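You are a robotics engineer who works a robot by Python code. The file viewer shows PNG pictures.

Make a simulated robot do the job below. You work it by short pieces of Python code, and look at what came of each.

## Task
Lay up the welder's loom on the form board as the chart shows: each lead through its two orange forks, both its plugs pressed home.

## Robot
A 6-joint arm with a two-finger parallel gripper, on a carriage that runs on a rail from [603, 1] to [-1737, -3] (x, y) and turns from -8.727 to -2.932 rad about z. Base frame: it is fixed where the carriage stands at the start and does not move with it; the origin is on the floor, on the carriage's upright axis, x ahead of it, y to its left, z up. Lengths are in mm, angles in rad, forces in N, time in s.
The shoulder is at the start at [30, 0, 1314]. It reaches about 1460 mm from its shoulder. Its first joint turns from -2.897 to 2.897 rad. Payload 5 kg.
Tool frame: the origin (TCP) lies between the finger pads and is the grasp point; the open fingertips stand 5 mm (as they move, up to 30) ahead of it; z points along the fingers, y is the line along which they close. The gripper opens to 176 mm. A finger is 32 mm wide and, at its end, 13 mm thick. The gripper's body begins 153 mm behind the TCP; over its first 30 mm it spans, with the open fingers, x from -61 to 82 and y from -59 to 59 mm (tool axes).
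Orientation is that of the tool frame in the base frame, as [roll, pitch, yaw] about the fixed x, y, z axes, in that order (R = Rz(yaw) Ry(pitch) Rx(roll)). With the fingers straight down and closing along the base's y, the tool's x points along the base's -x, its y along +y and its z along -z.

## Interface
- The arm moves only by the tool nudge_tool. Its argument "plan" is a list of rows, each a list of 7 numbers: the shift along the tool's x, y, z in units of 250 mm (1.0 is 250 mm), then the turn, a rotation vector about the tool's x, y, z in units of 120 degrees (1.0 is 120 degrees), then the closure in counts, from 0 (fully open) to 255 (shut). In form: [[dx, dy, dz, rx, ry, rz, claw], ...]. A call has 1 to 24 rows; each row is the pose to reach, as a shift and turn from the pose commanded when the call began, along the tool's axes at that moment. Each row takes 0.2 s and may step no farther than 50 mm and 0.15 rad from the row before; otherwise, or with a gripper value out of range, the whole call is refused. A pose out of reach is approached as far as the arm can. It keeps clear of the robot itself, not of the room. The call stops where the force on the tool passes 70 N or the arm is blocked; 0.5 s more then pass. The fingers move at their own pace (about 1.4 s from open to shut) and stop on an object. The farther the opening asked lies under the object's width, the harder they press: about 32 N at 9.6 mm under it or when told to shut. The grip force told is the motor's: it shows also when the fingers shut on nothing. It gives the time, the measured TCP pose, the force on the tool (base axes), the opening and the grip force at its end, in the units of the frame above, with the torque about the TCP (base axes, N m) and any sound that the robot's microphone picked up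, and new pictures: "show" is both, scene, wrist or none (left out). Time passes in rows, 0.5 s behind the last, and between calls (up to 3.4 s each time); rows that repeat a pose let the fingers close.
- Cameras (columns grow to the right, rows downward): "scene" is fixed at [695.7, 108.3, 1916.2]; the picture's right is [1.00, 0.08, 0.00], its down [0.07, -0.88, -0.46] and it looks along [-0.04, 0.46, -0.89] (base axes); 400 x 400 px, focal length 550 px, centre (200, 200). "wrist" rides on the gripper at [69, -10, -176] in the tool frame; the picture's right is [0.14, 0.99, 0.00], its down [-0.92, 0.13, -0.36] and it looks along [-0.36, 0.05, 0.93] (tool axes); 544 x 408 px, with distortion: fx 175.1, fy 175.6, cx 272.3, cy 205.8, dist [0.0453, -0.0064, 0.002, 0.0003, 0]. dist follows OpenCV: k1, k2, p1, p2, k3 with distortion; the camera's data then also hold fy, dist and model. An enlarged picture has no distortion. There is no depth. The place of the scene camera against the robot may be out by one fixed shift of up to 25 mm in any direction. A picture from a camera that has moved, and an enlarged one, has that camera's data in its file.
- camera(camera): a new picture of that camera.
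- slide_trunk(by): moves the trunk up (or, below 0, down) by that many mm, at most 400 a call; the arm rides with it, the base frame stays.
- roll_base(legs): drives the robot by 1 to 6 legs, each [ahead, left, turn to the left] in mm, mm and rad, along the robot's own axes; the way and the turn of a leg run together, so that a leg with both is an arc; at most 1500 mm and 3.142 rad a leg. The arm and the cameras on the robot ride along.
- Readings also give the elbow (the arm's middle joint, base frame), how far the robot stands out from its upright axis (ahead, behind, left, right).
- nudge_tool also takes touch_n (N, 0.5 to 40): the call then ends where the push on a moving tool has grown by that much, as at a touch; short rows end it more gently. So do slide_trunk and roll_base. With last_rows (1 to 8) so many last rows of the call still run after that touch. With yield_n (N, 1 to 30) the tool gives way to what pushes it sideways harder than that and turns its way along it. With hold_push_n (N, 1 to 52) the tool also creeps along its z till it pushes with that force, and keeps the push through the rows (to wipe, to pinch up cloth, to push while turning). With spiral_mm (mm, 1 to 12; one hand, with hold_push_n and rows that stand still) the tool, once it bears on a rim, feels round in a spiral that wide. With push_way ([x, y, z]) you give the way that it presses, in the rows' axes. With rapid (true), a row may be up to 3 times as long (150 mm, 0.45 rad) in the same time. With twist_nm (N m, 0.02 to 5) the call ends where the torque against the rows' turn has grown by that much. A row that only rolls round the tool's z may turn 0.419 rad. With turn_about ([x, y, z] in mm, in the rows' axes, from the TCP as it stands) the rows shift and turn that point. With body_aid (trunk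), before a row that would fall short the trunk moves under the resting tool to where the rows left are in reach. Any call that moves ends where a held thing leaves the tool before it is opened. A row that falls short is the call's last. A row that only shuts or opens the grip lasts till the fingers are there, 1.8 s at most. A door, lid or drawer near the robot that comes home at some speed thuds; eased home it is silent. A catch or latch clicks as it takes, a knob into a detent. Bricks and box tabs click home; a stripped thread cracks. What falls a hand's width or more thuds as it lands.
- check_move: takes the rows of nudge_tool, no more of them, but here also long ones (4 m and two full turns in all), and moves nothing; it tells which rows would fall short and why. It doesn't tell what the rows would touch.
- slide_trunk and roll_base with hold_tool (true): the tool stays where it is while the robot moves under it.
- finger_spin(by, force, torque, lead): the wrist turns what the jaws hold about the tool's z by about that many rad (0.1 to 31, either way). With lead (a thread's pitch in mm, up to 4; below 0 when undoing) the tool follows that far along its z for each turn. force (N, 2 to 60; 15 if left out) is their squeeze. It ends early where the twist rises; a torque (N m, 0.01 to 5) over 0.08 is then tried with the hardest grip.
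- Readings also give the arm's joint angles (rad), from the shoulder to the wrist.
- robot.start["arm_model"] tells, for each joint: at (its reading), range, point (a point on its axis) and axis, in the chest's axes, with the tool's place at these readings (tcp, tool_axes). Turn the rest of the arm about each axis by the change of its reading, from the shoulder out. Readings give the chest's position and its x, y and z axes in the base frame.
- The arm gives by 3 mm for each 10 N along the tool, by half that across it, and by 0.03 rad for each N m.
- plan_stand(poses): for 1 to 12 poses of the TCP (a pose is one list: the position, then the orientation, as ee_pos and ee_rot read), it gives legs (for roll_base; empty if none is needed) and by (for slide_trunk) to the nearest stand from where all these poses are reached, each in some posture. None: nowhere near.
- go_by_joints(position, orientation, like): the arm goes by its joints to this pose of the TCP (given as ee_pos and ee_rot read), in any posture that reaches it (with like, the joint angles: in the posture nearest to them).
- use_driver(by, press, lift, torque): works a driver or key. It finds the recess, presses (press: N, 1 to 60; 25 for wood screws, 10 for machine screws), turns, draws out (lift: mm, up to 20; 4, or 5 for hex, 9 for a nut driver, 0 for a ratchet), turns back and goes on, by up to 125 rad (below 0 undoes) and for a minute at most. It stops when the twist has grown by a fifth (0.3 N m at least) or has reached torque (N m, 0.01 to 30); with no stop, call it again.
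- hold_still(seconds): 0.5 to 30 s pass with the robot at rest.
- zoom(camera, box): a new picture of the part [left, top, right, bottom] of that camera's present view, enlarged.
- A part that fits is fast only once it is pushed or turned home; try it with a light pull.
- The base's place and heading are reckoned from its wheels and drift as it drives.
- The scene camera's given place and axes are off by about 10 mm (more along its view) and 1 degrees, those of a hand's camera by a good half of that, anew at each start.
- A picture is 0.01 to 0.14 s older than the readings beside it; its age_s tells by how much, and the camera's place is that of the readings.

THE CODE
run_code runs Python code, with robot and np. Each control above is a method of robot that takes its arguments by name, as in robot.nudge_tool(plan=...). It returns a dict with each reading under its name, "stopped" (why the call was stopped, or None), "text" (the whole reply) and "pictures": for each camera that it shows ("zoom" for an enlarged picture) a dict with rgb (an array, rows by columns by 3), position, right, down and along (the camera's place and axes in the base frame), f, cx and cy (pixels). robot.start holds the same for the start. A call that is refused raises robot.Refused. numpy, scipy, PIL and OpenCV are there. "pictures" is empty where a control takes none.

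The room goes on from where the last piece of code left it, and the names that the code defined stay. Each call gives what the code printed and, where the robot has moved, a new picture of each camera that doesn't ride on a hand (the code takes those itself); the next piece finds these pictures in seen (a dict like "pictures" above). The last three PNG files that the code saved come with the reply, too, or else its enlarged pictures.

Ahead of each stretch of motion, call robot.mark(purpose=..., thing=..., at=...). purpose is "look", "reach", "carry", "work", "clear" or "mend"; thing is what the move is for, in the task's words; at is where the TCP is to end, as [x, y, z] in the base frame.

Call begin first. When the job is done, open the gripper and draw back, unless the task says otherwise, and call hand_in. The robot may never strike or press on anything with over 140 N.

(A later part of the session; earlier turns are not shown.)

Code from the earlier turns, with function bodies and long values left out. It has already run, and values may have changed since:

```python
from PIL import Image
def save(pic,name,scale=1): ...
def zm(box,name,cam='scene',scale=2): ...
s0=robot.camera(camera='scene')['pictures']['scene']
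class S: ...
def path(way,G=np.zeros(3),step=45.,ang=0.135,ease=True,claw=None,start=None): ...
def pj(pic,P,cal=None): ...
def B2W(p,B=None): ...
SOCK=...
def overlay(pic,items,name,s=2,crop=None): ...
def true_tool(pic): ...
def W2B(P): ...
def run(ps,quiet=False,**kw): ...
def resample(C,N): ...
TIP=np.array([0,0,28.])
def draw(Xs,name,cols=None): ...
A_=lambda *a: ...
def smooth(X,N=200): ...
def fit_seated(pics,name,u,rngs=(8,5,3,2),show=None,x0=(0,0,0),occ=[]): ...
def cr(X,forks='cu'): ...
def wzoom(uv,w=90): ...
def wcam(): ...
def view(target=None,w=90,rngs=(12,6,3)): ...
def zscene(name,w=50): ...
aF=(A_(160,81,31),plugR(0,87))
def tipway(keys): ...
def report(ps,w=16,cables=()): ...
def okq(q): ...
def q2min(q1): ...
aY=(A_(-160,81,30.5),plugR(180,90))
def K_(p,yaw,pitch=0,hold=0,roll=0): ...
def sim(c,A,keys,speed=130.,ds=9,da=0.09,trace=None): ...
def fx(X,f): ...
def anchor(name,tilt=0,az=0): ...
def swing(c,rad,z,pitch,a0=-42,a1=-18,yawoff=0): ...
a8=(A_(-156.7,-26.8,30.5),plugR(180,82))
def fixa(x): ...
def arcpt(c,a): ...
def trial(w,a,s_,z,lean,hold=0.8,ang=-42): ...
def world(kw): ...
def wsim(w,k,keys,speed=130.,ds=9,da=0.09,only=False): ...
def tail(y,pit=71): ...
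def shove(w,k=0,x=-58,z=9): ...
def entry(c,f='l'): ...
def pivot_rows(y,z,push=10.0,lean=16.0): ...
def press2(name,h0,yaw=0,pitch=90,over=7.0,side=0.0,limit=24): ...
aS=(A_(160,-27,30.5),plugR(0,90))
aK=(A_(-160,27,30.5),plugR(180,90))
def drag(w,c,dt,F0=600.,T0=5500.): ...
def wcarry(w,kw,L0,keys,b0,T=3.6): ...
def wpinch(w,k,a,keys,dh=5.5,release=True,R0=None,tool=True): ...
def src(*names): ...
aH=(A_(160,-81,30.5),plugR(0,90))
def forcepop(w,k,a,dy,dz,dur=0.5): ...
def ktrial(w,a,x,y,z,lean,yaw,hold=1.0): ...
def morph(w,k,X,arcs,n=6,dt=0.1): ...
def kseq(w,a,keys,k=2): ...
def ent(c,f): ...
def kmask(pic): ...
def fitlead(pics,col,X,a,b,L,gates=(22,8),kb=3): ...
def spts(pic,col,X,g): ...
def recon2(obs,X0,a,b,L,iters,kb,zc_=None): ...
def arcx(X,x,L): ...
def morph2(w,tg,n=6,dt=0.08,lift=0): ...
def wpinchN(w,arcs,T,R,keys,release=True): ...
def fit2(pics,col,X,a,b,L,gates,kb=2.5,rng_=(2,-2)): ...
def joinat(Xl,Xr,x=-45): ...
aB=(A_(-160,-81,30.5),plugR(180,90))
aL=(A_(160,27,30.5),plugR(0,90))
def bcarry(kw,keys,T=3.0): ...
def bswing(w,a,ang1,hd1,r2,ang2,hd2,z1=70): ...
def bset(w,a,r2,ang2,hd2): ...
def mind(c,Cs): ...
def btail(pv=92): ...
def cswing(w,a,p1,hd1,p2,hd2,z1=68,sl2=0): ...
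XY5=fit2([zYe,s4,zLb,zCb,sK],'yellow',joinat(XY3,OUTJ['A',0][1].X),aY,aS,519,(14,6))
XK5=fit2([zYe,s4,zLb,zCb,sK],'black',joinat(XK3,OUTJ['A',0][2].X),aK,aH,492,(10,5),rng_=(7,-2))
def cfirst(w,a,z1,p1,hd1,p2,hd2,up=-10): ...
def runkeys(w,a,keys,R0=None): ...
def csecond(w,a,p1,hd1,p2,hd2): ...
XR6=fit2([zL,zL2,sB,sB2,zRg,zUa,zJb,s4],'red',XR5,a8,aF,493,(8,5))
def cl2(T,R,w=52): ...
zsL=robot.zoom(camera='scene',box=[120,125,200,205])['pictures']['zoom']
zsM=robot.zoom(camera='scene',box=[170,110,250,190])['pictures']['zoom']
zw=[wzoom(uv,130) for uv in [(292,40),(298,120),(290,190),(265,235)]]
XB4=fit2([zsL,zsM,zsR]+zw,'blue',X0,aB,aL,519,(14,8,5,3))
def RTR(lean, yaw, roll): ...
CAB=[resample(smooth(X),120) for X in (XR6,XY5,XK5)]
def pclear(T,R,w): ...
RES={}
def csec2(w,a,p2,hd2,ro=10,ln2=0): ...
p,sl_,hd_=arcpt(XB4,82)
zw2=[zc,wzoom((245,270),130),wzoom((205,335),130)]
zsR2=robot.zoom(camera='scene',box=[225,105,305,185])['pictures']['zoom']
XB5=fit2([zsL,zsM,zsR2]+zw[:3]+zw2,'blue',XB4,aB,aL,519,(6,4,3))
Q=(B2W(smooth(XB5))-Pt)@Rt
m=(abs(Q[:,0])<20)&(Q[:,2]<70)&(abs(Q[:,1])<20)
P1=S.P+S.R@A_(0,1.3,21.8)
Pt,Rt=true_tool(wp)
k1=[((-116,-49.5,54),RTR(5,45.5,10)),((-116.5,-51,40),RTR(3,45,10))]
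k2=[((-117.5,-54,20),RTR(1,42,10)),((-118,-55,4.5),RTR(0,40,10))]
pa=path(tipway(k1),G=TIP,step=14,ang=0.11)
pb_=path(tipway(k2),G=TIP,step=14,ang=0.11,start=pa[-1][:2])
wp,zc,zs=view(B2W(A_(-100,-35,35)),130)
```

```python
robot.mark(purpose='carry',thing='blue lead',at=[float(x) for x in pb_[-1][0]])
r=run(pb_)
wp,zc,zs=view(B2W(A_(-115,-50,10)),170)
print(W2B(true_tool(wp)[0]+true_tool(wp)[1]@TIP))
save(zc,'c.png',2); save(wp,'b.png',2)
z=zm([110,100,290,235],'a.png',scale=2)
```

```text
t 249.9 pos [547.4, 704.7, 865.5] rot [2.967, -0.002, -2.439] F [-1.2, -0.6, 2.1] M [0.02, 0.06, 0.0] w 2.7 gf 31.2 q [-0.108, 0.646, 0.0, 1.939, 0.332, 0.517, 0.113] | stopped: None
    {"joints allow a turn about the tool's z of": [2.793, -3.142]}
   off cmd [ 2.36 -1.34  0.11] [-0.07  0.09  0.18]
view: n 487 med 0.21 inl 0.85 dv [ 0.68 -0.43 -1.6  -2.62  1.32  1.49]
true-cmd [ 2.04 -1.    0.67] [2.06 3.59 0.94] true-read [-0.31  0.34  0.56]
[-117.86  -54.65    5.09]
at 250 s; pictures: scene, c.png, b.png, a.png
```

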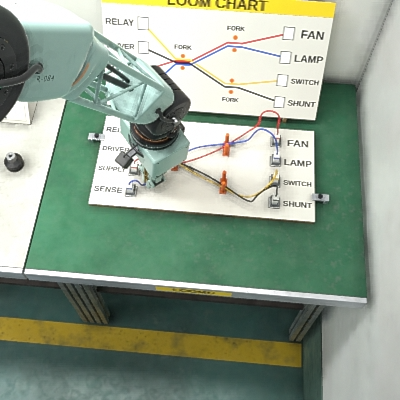

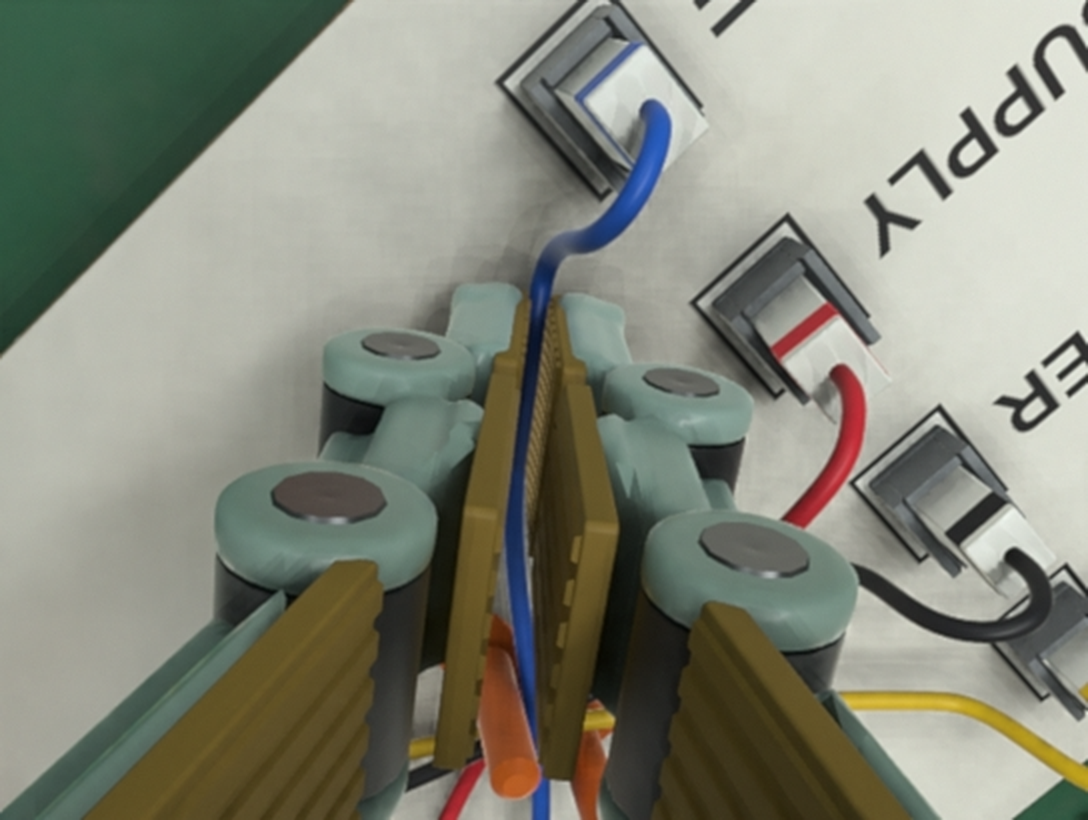

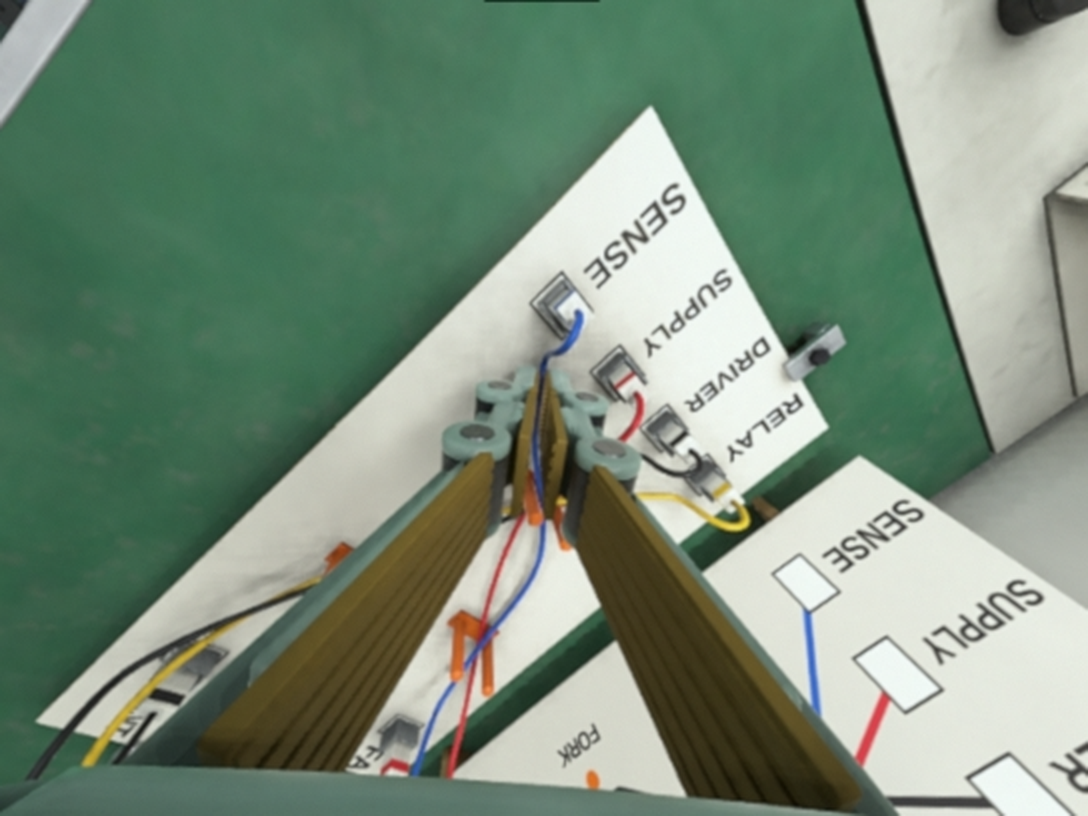

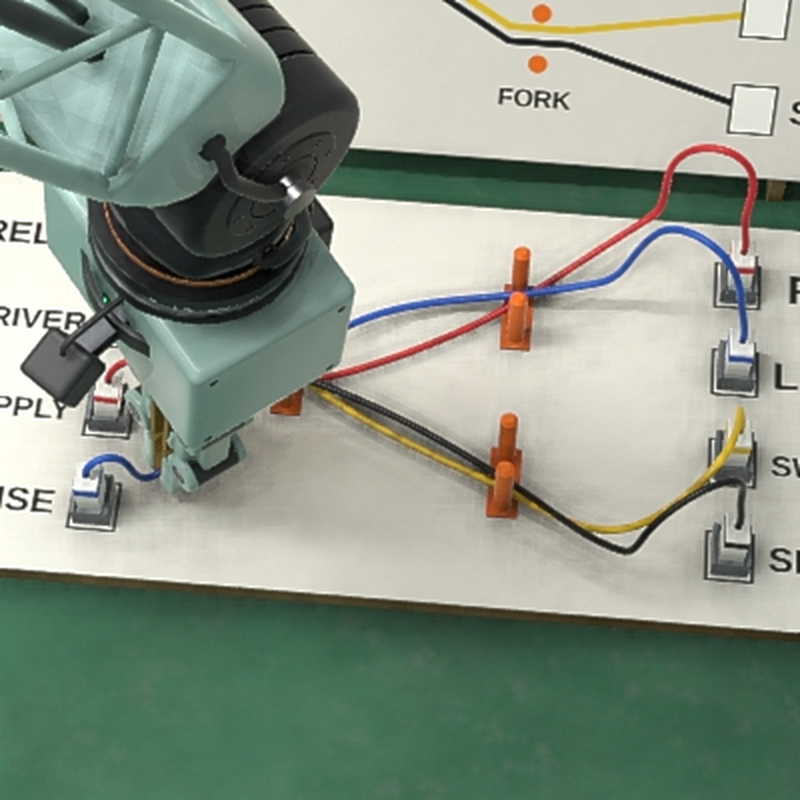

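```python
P1=S.P+A_(0,0,1.5)
robot.mark(purpose='clear',thing='blue lead',at=[float(x) for x in P1])
r=run([(S.P.copy(),S.R,240),(P1,S.R,225),(P1,S.R,225)])
wp,zc,zs=view(B2W(A_(-115,-50,10)),170)
print(W2B(true_tool(wp)[0]+true_tool(wp)[1]@TIP))
save(zc,'c.png',2); save(wzoom((255,285),150),'b.png',2)
z=zm([110,100,290,235],'a.png',scale=2)
```

```text
t 251.1 pos [547.7, 704.7, 865.8] rot [2.967, -0.004, -2.439] F [0.6, -0.1, 0.6] M [-0.04, -0.06, 0.0] w 20.7 gf 0.1 q [-0.108, 0.644, 0.0, 1.939, 0.332, 0.518, 0.115] | stopped: None
    {"joints allow a turn about the tool's z of": [2.793, -3.142]}
   off cmd [ 2.66 -1.34 -1.09] [-0.15  0.18  0.18]
view: n 490 med 0.22 inl 0.87 dv [ 0.13 -1.42  0.17 -2.87  2.96  1.28]
true-cmd [ 1.86 -1.2   0.14] [1.53 3.98 1.11] true-read [-0.8   0.14  1.23]
[-118.06  -54.86    6.06]
at 251 s; pictures: scene, c.png, b.png, a.png
```

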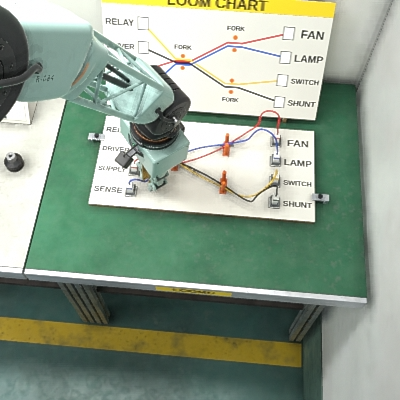

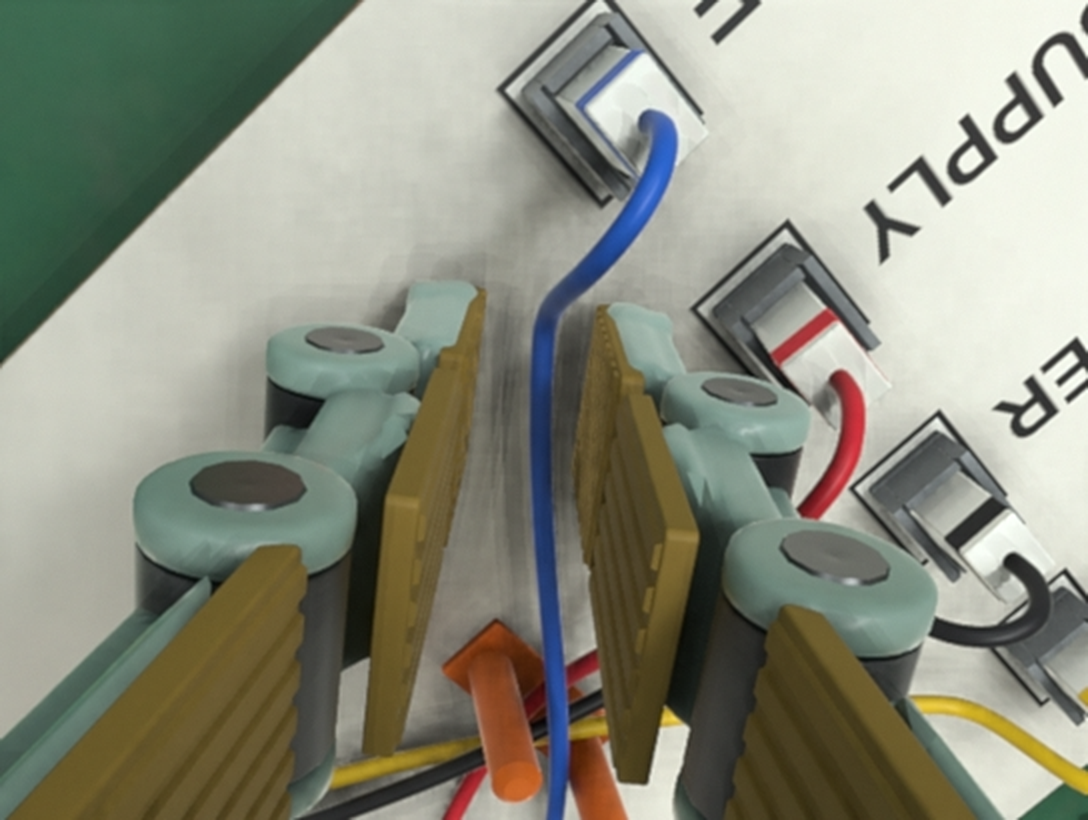

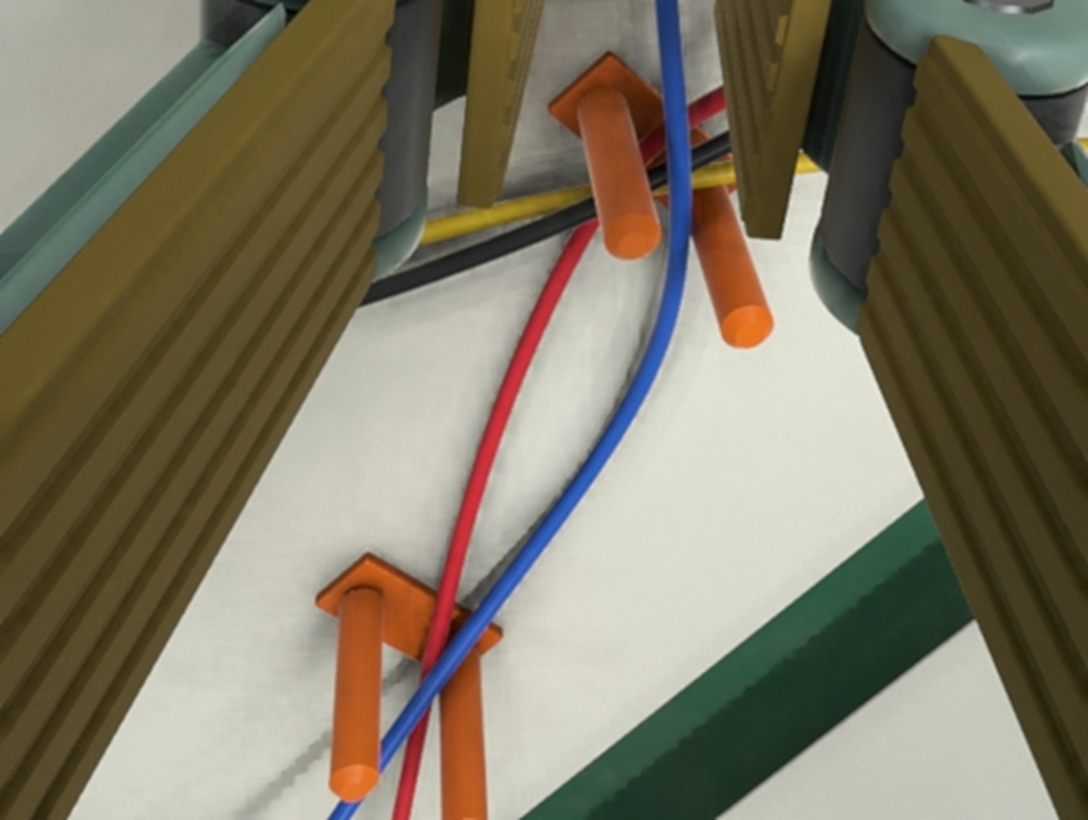

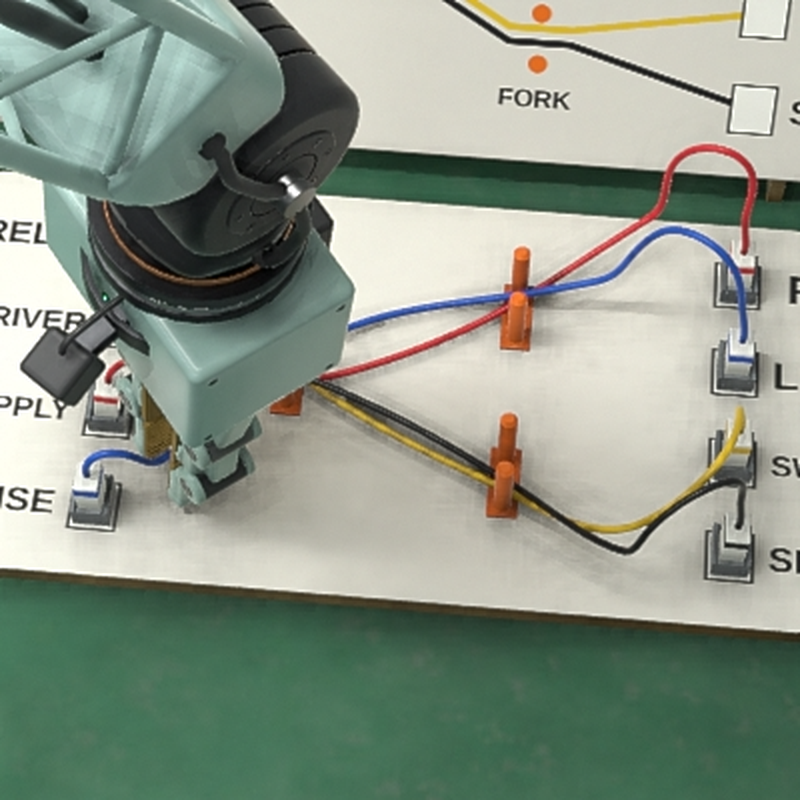

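```python
zw3=[zc,wzoom((265,260),110),wzoom((240,310),110),wzoom((210,365),110)]
zsL=robot.zoom(camera='scene',box=[120,135,200,215])['pictures']['zoom']
zsM=robot.zoom(camera='scene',box=[170,110,250,190])['pictures']['zoom']
zsR=robot.zoom(camera='scene',box=[225,105,305,185])['pictures']['zoom']
X0=resample(np.vstack([RES[82,(-120,-57,4.5),40,3][0].held[:24],XB5[30:]]),51)
XB6=fit2([zsL,zsM,zsR]+zw3,'blue',X0,aB,aL,519,(14,8,5,3))
print(cr(XB6,'cu')); print(XB6[:34].round())
ims=[overlay(p_,[(pj(p_,B2W(smooth(XB6))),'lime')],None,1) for p_ in (zsL,zsM,zsR,zw3[0],zw3[1],zw3[2])]
im=Image.new('RGB',(1632,816),'white')
for i,m in enumerate(ims): im.paste(m,(544*(i%3),408*(i//3)))
im.save('a.png'); draw([XR6,XB6,XY5,XK5],'b.png',['red','blue','gold','black'])
```

```text
{'c': [(6.9, 7.2)], 'u': [(7.9, 11.3)]}
[[-160.  -81.   30.]
 [-159.  -81.   41.]
 [-153.  -79.   49.]
 [-144.  -77.   48.]
 [-136.  -74.   41.]
 [-131.  -72.   32.]
 [-127.  -66.   25.]
 [-121.  -59.   20.]
 [-115.  -52.   15.]
 [-109.  -45.   10.]
 [-104.  -37.    7.]
 [ -98.  -29.    4.]
 [ -92.  -21.    3.]
 [ -86.  -12.    4.]
 [ -79.   -4.    5.]
 [ -73.    4.    7.]
 [ -66.   11.    8.]
 [ -59.   19.    8.]
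 [ -51.   26.    7.]
 [ -43.   32.    6.]
 [ -34.   38.    4.]
 [ -25.   43.    3.]
 [ -16.   47.    3.]
 [  -6.   50.    4.]
 [   4.   52.    5.]
 [  14.   53.    6.]
 [  25.   55.    8.]
 [  35.   56.   10.]
 [  45.   58.   11.]
 [  55.   59.   13.]
 [  65.   60.   17.]
 [  74.   60.   21.]
 [  83.   59.   26.]
 [  90.   58.   34.]]
at 251 s; pictures: a.png, b.png
```

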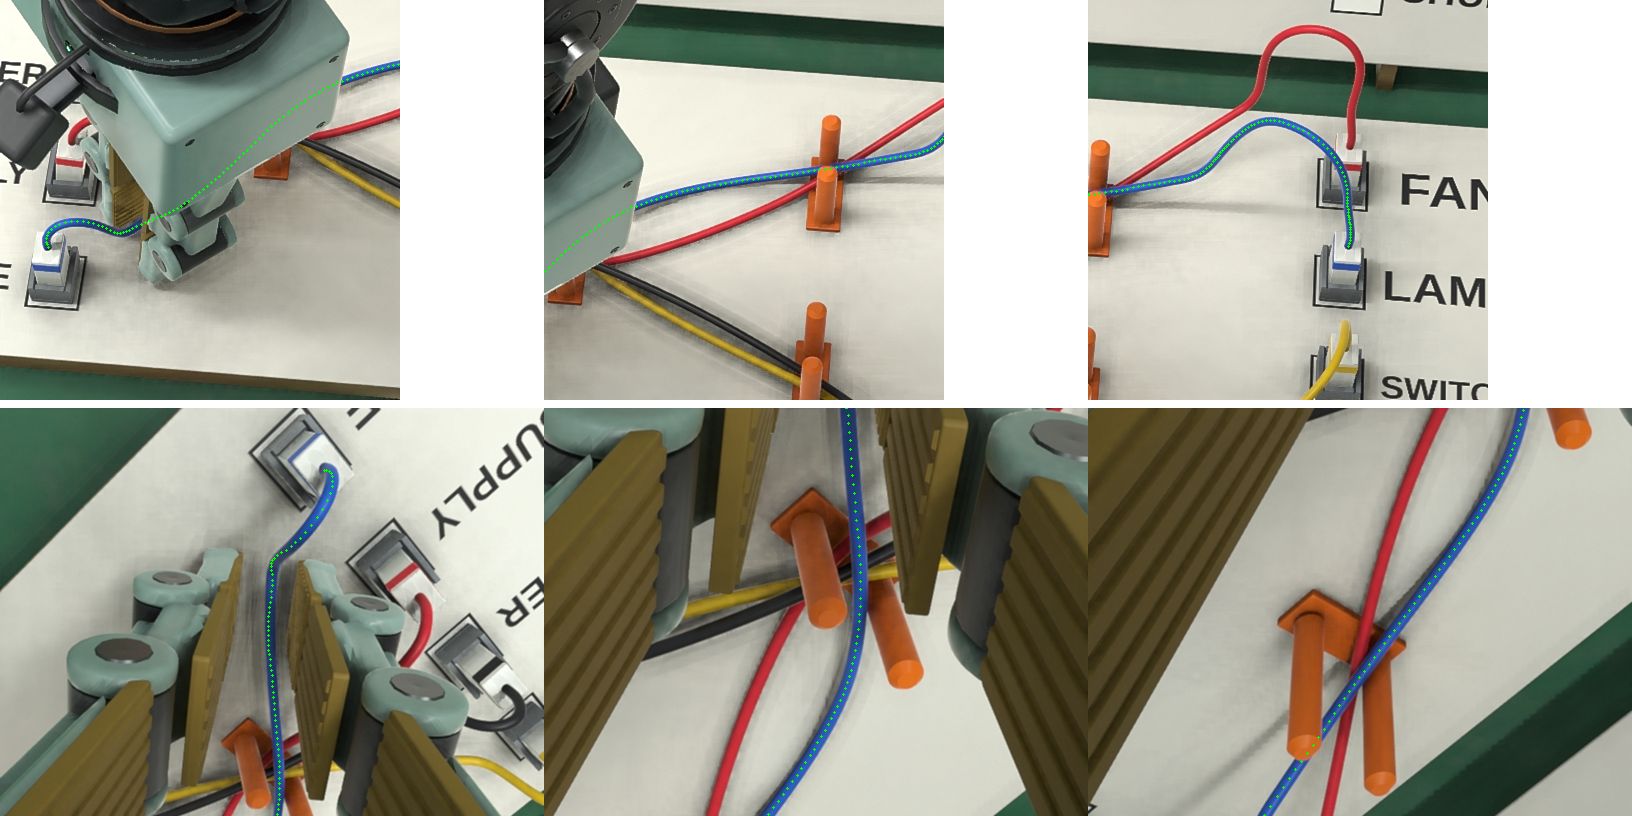

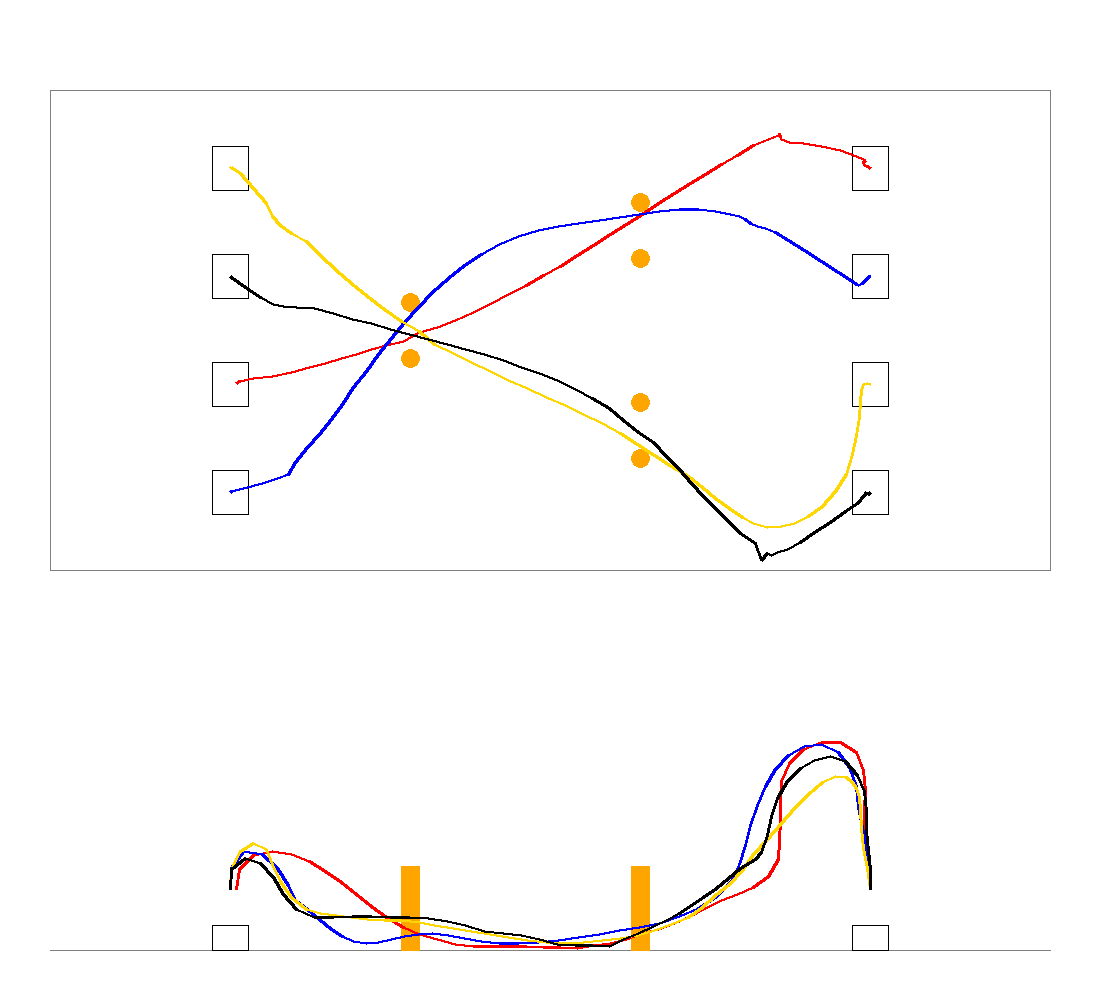

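```python
Pt,Rt=true_tool(wp); S.off=(Pt-S.P,np.eye(3))
T0=W2B(Pt+Rt@TIP); R0_=RTR(0,40,10); up=-R0_[:,2]
kA=[(T0+up*30+A_(1,1,0),R0_),(T0+up*62+A_(2,2,0),R0_)]
pa=path(tipway(kA),G=TIP,step=20,ang=0.11)
kB=[((-125,-68,115),RTR(0,34,6)),((-205,-70,165),RTR(0,15,0))]
pb_=path(tipway(kB),G=TIP,step=40,ang=0.12,start=pa[-1][:2],claw=0)
report(pa,21,CAB+[resample(smooth(XB6),120)])
report(pb_,170,CAB+[resample(smooth(XB6),120)])
```

```text
[-117.  -56.   14.] 225 {'chart': 173, 'wall': 357, 'posts': 43, 'board': 12, 'table': 24} {'cab0': 10.2, 'cab1': 52.3, 'cab2': 37.0, 'cab3': 6.6} [-0.11  1.94  0.33  0.52  0.13]
[-115.  -57.   30.] 225 {'chart': 176, 'wall': 355, 'posts': 42, 'board': 28, 'table': 40} {'cab0': 11.1, 'cab1': 55.1, 'cab2': 41.9, 'cab3': 8.5} [-0.11  1.93  0.31  0.55  0.14]
[-112.  -59.   45.] 225 {'chart': 180, 'wall': 353, 'posts': 42, 'board': 43, 'table': 55} {'cab0': 13.1, 'cab1': 61.4, 'cab2': 49.9, 'cab3': 13.3} [-0.1   1.93  0.3   0.57  0.15]
[-110.  -60.   60.] 225 {'chart': 186, 'wall': 351, 'posts': 46, 'board': 58, 'table': 70} {'cab0': 24.2, 'cab1': 70.5, 'cab2': 58.6, 'cab3': 22.0} [-0.1   1.92  0.29  0.6   0.16]
[-109.  -61.   67.] 225 {'chart': 188, 'wall': 350, 'posts': 49, 'board': 65, 'table': 77} {'cab0': 30.3, 'cab1': 75.3, 'cab2': 63.0, 'cab3': 27.2} [-0.1   1.92  0.28  0.61  0.16]
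every row is in reach
[-113.  -64.   85.] 171 {'chart': 150, 'wall': 356, 'posts': 97, 'board': 72, 'table': 84} {'cab0': 57.3, 'cab1': 66.6, 'cab2': 50.8, 'cab3': 87.9} [-0.11  1.91  0.23  0.64  0.25]
[-125.  -68.  115.] 118 {'chart': 162, 'wall': 374, 'posts': 119, 'board': 107, 'table': 118} {'cab0': 82.0, 'cab1': 88.2, 'cab2': 77.3, 'cab3': 103.7} [-0.15  1.9   0.14  0.69  0.44]
[-142.  -69.  135.] 64 {'chart': 167, 'wall': 392, 'posts': 138, 'board': 130, 'table': 141} {'cab0': 100.7, 'cab1': 103.2, 'cab2': 95.5, 'cab3': 110.8} [-0.18  1.89  0.09  0.73  0.61]
[-164.  -70.  152.] 11 {'chart': 172, 'wall': 416, 'posts': 158, 'board': 150, 'table': 160} {'cab0': 118.0, 'cab1': 118.4, 'cab2': 112.3, 'cab3': 119.8} [-0.23  1.88  0.05  0.78  0.78]
[-191.  -70.  163.] 0 {'chart': 174, 'wall': 446, 'posts': 177, 'board': 164, 'table': 174} {'cab0': 132.4, 'cab1': 131.6, 'cab2': 126.3, 'cab3': 128.9} [-0.27  1.87  0.01  0.81  0.95]
[-205.  -70.  165.] 0 {'chart': 173, 'wall': 461, 'posts': 185, 'board': 165, 'table': 177} {'cab0': 137.8, 'cab1': 136.7, 'cab2': 131.3, 'cab3': 133.4} [-0.3   1.87  0.    0.83  1.03]
every row is in reach
at 251 s; pictures: scene
```

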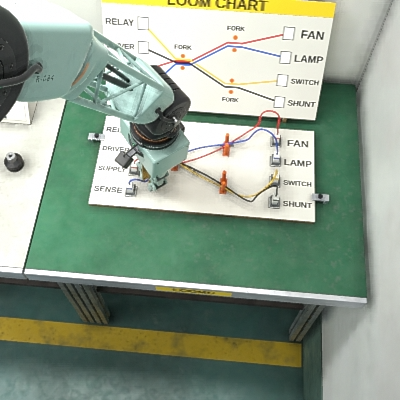

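```python
pa=path(tipway([(T0+up*30+A_(1,1,0),R0_),(T0+up*62+A_(2,2,0),R0_),((-112,-65,92),RTR(0,38,8))]),G=TIP,step=20,ang=0.11)
pa=[x for x in pa if W2B(x[0]+x[1]@TIP)[2]<80]
pb_=path(tipway([((-120,-67,112),RTR(0,35,6)),((-200,-70,165),RTR(0,20,0))]),G=TIP,step=38,ang=0.12,start=pa[-1][:2],claw=0)
ps=pa+pb_; print([tuple(W2B(P+R@TIP).round())+(c,) for P,R,c in ps][-9:])
robot.mark(purpose='clear',thing='blue lead',at=[float(x) for x in ps[-1][0]])
r=run(ps)
z=zm([90,90,330,270],'a.png',scale=2)
wp=wcam(); save(wp,'b.png',2)
```

```text
[(np.float64(-118.0), np.float64(-55.0), np.float64(15.0), 225), (np.float64(-116.0), np.float64(-56.0), np.float64(33.0), 225), (np.float64(-113.0), np.float64(-58.0), np.float64(50.0), 225), (np.float64(-111.0), np.float64(-60.0), np.float64(67.0), 225), (np.float64(-114.0), np.float64(-63.0), np.float64(87.0), 161), (np.float64(-127.0), np.float64(-66.0), np.float64(120.0), 96), (np.float64(-153.0), np.float64(-68.0), np.float64(145.0), 32), (np.float64(-186.0), np.float64(-69.0), np.float64(160.0), 0), (np.float64(-202.0), np.float64(-69.0), np.float64(165.0), 0)]
t 253.4 pos [463.0, 693.7, 1026.5] rot [-3.136, 0.009, -2.794] F [-0.3, -0.5, -0.1] M [0.0, 0.01, 0.01] w 175.7 gf 0.1 q [-0.291, 0.443, 0.0, 1.869, -0.01, 0.827, 0.944] | stopped: None
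    {"joints allow a turn about the tool's z of": [2.094, -3.84]}
   off cmd [ 3.12 -0.85  0.23] [-0.12 -0.59 -0.16]
at 253 s; pictures: scene, a.png, b.png
```

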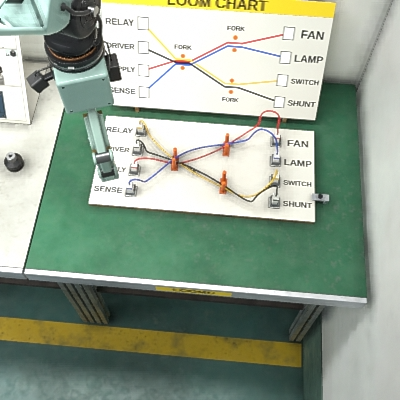

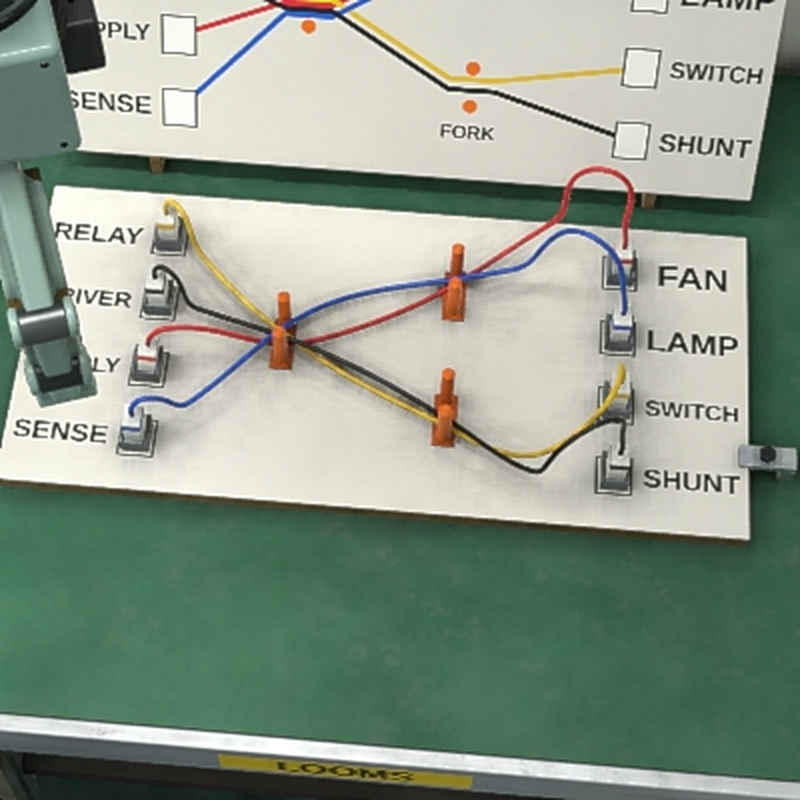

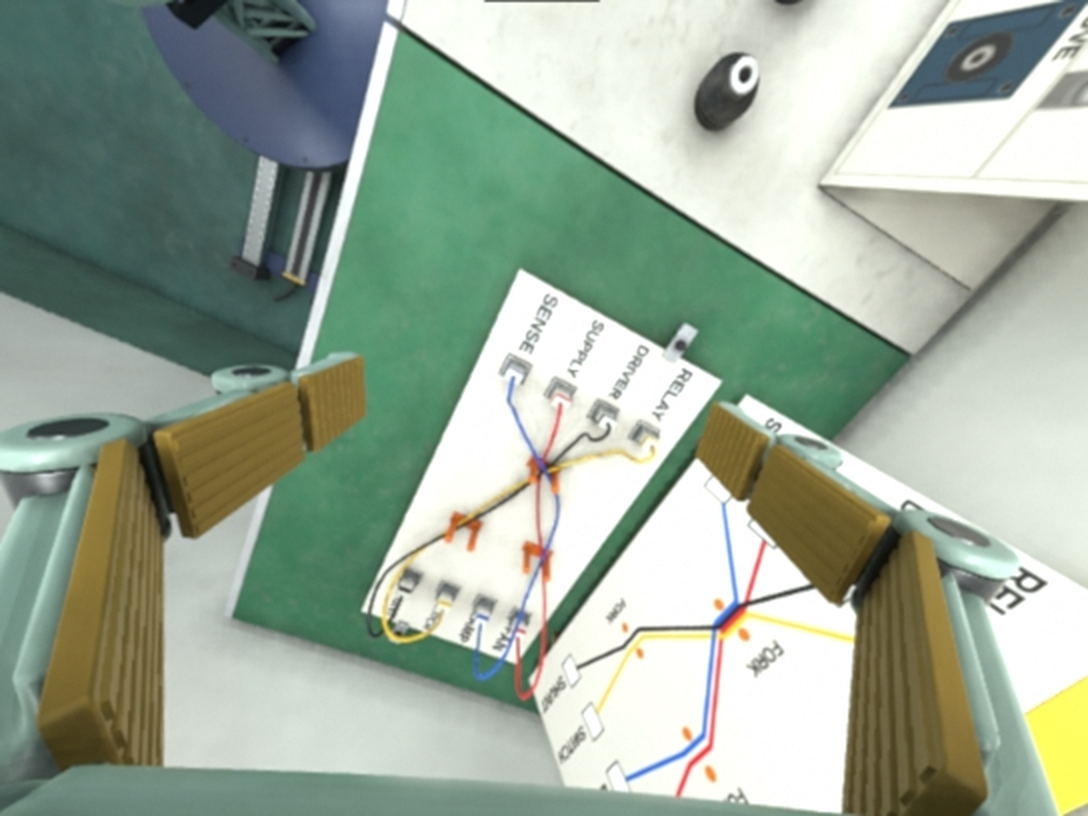

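```python
wp,zc,zs=view(B2W(A_(-70,0,20)),90)
def wz_(P,w=90): return wzoom(pj(wp,B2W(A_(*P)))[0],w)
zwF=[zc,wz_((-140,-50,20)),wz_((-140,50,20)),wz_((45,50,20)),wz_((45,-50,20)),wz_((140,50,50)),wz_((140,-60,50))]
zsF=[robot.zoom(camera='scene',box=b)['pictures']['zoom'] for b in ([120,112,205,197],[170,110,250,190],[225,105,305,185],[205,140,290,225])]
fin={}
for col,X0,a_,b_,L_ in [('red',XR6,a8,aF,493),('yellow',XY5,aY,aS,519),('black',XK5,aK,aH,492),('blue',XB6,aB,aL,519)]:
    print(col,a_[0],b_[0],X0[0],X0[-1])
    fin[col]=fit2(zsF+zwF,col,X0,a_,b_,L_,(10,6,4,3) if col=='blue' else (5,3))
    print(col,cr(fin[col],'cu' if col in('red','blue') else 'cl'))
draw(list(fin.values()),'a.png',['red','gold','black','blue'])
im=Image.new('RGB',(1632,816),'white')
for i,P in enumerate([(-70,0,20),(45,50,20),(45,-50,20)]):
    uv=pj(s0,B2W(A_(*P)))[0]; z=robot.zoom(camera='scene',box=[float(uv[0]-30),float(uv[1]-30),float(uv[0]+30),float(uv[1]+30)])['pictures']['zoom']
    im.paste(Image.fromarray(z['rgb']),(544*i,0)); im.paste(Image.fromarray(wz_(P,60)['rgb']),(544*i,408))
im.save('b.png')
```

```text
view: n 596 med 0.18 inl 0.94 dv [-0.59 -1.5  -1.57 -4.4  -0.03  2.4 ]
true-cmd [ 2.62 -2.3   1.51] [  4.99 -11.64  -5.58] true-read [-0.51 -1.45  1.27]
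red [-156.7  -26.8   30.5] [160.  81.  31.] [-156.7  -26.8   30.5] [160.  81.  31.]
red {'c': [(-4.9, 8.7)], 'u': [(6.1, 8.6)]}
yellow [-160.    81.    30.5] [160.  -27.   30.5] [-160.    81.    30.5] [160.  -27.   30.5]
yellow {'c': [(2.4, 14.6)], 'l': [(-8.0, 9.2)]}
black [-160.    27.    30.5] [160.  -81.   30.5] [-160.    27.    30.5] [160.  -81.   30.5]
black {'c': [(-2.6, 15.5)], 'l': [(-1.5, 7.6)]}
blue [-160.   -81.    30.5] [160.   27.   30.5] [-160.   -81.    30.5] [160.   27.   30.5]
blue {'c': [(4.2, 17.0)], 'u': [(7.4, 12.2)]}
at 253 s; pictures: a.png, b.png
```

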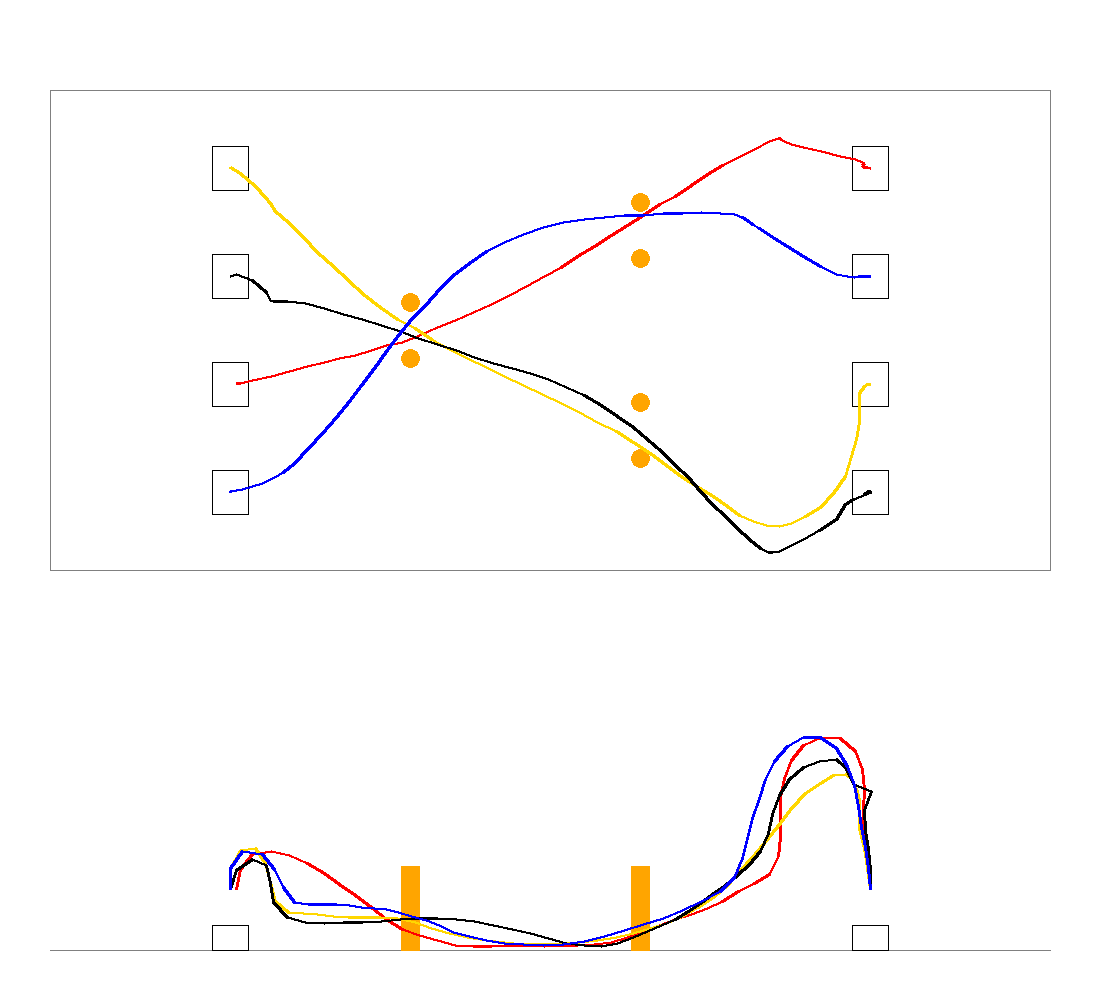

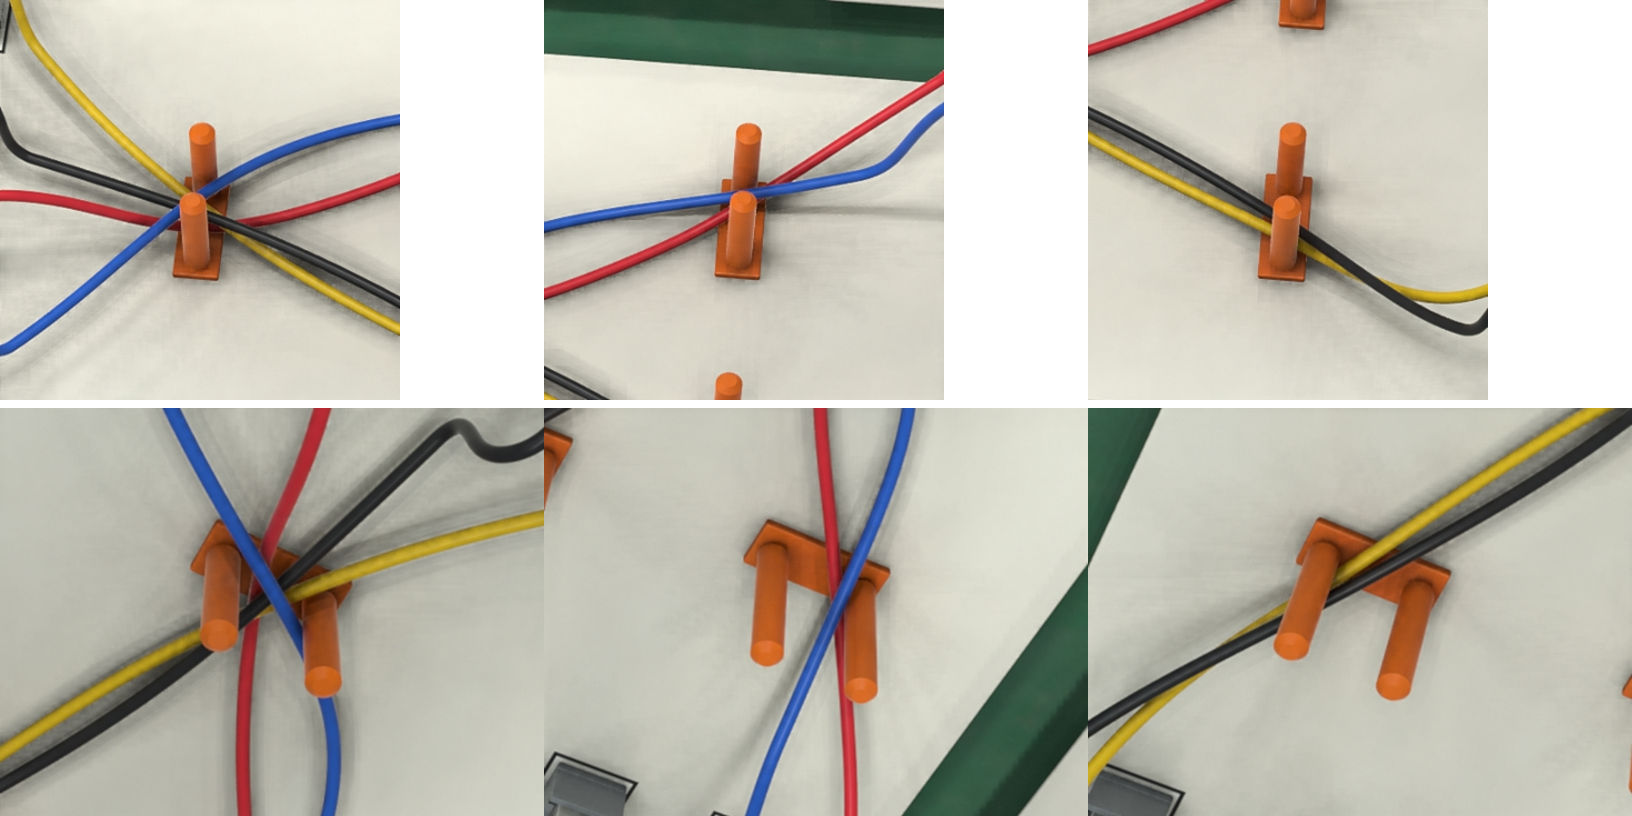

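```python
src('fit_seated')
im=Image.new('RGB',(1600,800),'white')
for i,nm in enumerate(SOCK):
    u=-1 if SOCK[nm][0]<0 else 1
    z=zscene(nm,66)
    print(nm,end=' ')
    try: o=fit_seated([z],nm,u)
    except Exception as e: print(e)
    im.paste(Image.fromarray(zscene(nm,36)['rgb']),(400*(i%4),400*(i//4)))
im.save('c.png')
```

```text
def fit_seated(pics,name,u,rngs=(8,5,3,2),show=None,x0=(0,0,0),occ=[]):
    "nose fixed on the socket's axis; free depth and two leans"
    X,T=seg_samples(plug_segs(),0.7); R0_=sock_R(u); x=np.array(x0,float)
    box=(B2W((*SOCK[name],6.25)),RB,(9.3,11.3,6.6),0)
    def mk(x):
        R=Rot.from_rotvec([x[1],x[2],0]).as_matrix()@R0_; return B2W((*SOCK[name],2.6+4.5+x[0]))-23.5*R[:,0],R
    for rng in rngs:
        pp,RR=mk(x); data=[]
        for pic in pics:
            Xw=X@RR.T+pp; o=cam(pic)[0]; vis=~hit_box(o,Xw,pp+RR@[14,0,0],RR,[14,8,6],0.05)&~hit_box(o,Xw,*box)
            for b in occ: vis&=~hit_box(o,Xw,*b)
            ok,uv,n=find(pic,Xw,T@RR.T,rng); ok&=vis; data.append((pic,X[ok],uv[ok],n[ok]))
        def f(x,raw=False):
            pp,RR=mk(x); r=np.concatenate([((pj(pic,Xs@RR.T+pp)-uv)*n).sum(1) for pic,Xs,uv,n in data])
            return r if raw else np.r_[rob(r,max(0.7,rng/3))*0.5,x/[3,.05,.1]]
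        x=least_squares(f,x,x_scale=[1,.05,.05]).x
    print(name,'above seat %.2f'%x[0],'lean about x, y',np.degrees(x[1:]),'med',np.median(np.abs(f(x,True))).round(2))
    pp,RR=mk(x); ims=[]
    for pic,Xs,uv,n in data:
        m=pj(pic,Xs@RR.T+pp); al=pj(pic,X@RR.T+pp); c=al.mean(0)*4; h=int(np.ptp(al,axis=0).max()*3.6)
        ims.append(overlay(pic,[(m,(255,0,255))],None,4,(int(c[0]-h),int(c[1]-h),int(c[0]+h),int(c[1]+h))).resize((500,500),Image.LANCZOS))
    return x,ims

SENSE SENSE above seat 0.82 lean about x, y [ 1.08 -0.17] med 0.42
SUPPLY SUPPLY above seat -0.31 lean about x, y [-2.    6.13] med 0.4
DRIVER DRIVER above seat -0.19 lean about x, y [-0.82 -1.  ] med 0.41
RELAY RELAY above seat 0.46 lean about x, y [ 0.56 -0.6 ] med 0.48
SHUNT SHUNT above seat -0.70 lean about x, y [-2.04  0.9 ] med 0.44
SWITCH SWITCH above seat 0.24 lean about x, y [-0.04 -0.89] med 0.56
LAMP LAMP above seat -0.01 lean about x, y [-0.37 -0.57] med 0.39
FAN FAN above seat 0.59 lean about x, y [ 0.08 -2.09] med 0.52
at 253 s; pictures: c.png
```

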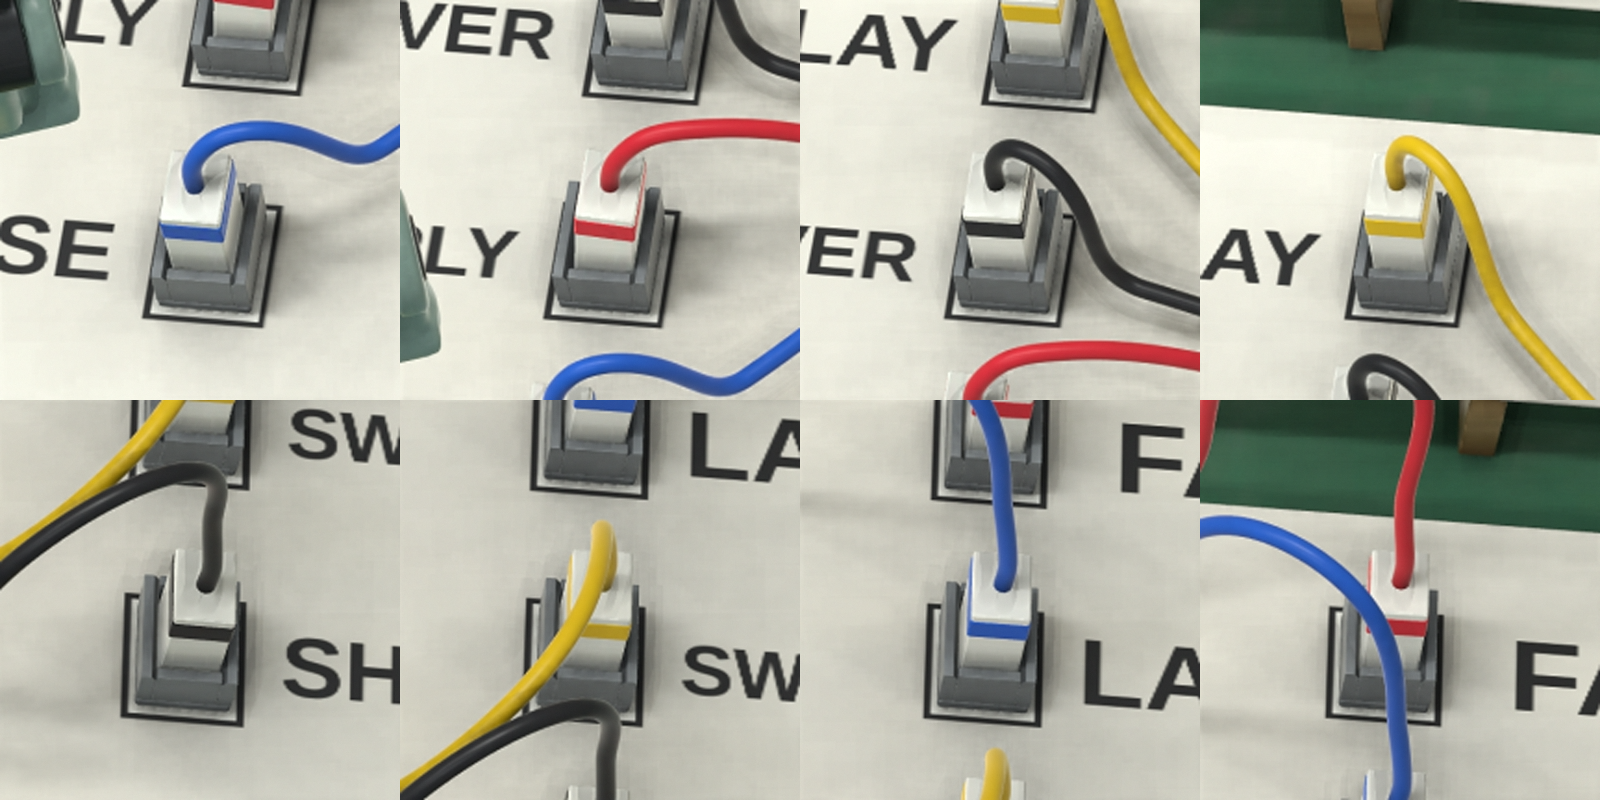

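```python
ims=[]
for nm in SOCK:
    u=-1 if SOCK[nm][0]<0 else 1
    x,i_=fit_seated([zscene(nm,66),wz_((*SOCK[nm],20),90)],nm,u)
cur=robot.camera(camera='scene')['pictures']['scene']
st=robot.start['pictures']['scene']
im=Image.new('RGB',(1600,800),'white')
im.paste(Image.fromarray(st['rgb']).resize((800,800),Image.LANCZOS),(0,0)); im.paste(Image.fromarray(cur['rgb']).resize((800,800),Image.LANCZOS),(800,0)); im.save('a.png')
zm([90,0,350,240],'b.png',scale=2)
im=Image.new('RGB',(1088,408),'white')
im.paste(Image.fromarray(wz_((-160,0,20),90)['rgb']),(0,0)); im.paste(Image.fromarray(wz_((160,0,20),90)['rgb']),(544,0)); im.resize((1632,612),Image.LANCZOS).save('c.png')
```

```text
SENSE above seat 0.23 lean about x, y [ 0.4  -0.53] med 0.47
SUPPLY above seat 1.09 lean about x, y [0.14 6.85] med 0.57
DRIVER above seat -0.11 lean about x, y [-0.67 -0.96] med 0.58
RELAY above seat 0.36 lean about x, y [ 0.13 -0.71] med 0.6
SHUNT above seat 0.48 lean about x, y [-0.53  0.67] med 0.55
SWITCH above seat 0.36 lean about x, y [ 0.34 -1.01] med 0.56
LAMP above seat 0.33 lean about x, y [ 0.4  -0.67] med 0.64
FAN above seat 0.80 lean about x, y [ 0.52 -2.17] med 0.59
at 253 s; pictures: a.png, b.png, c.png
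```

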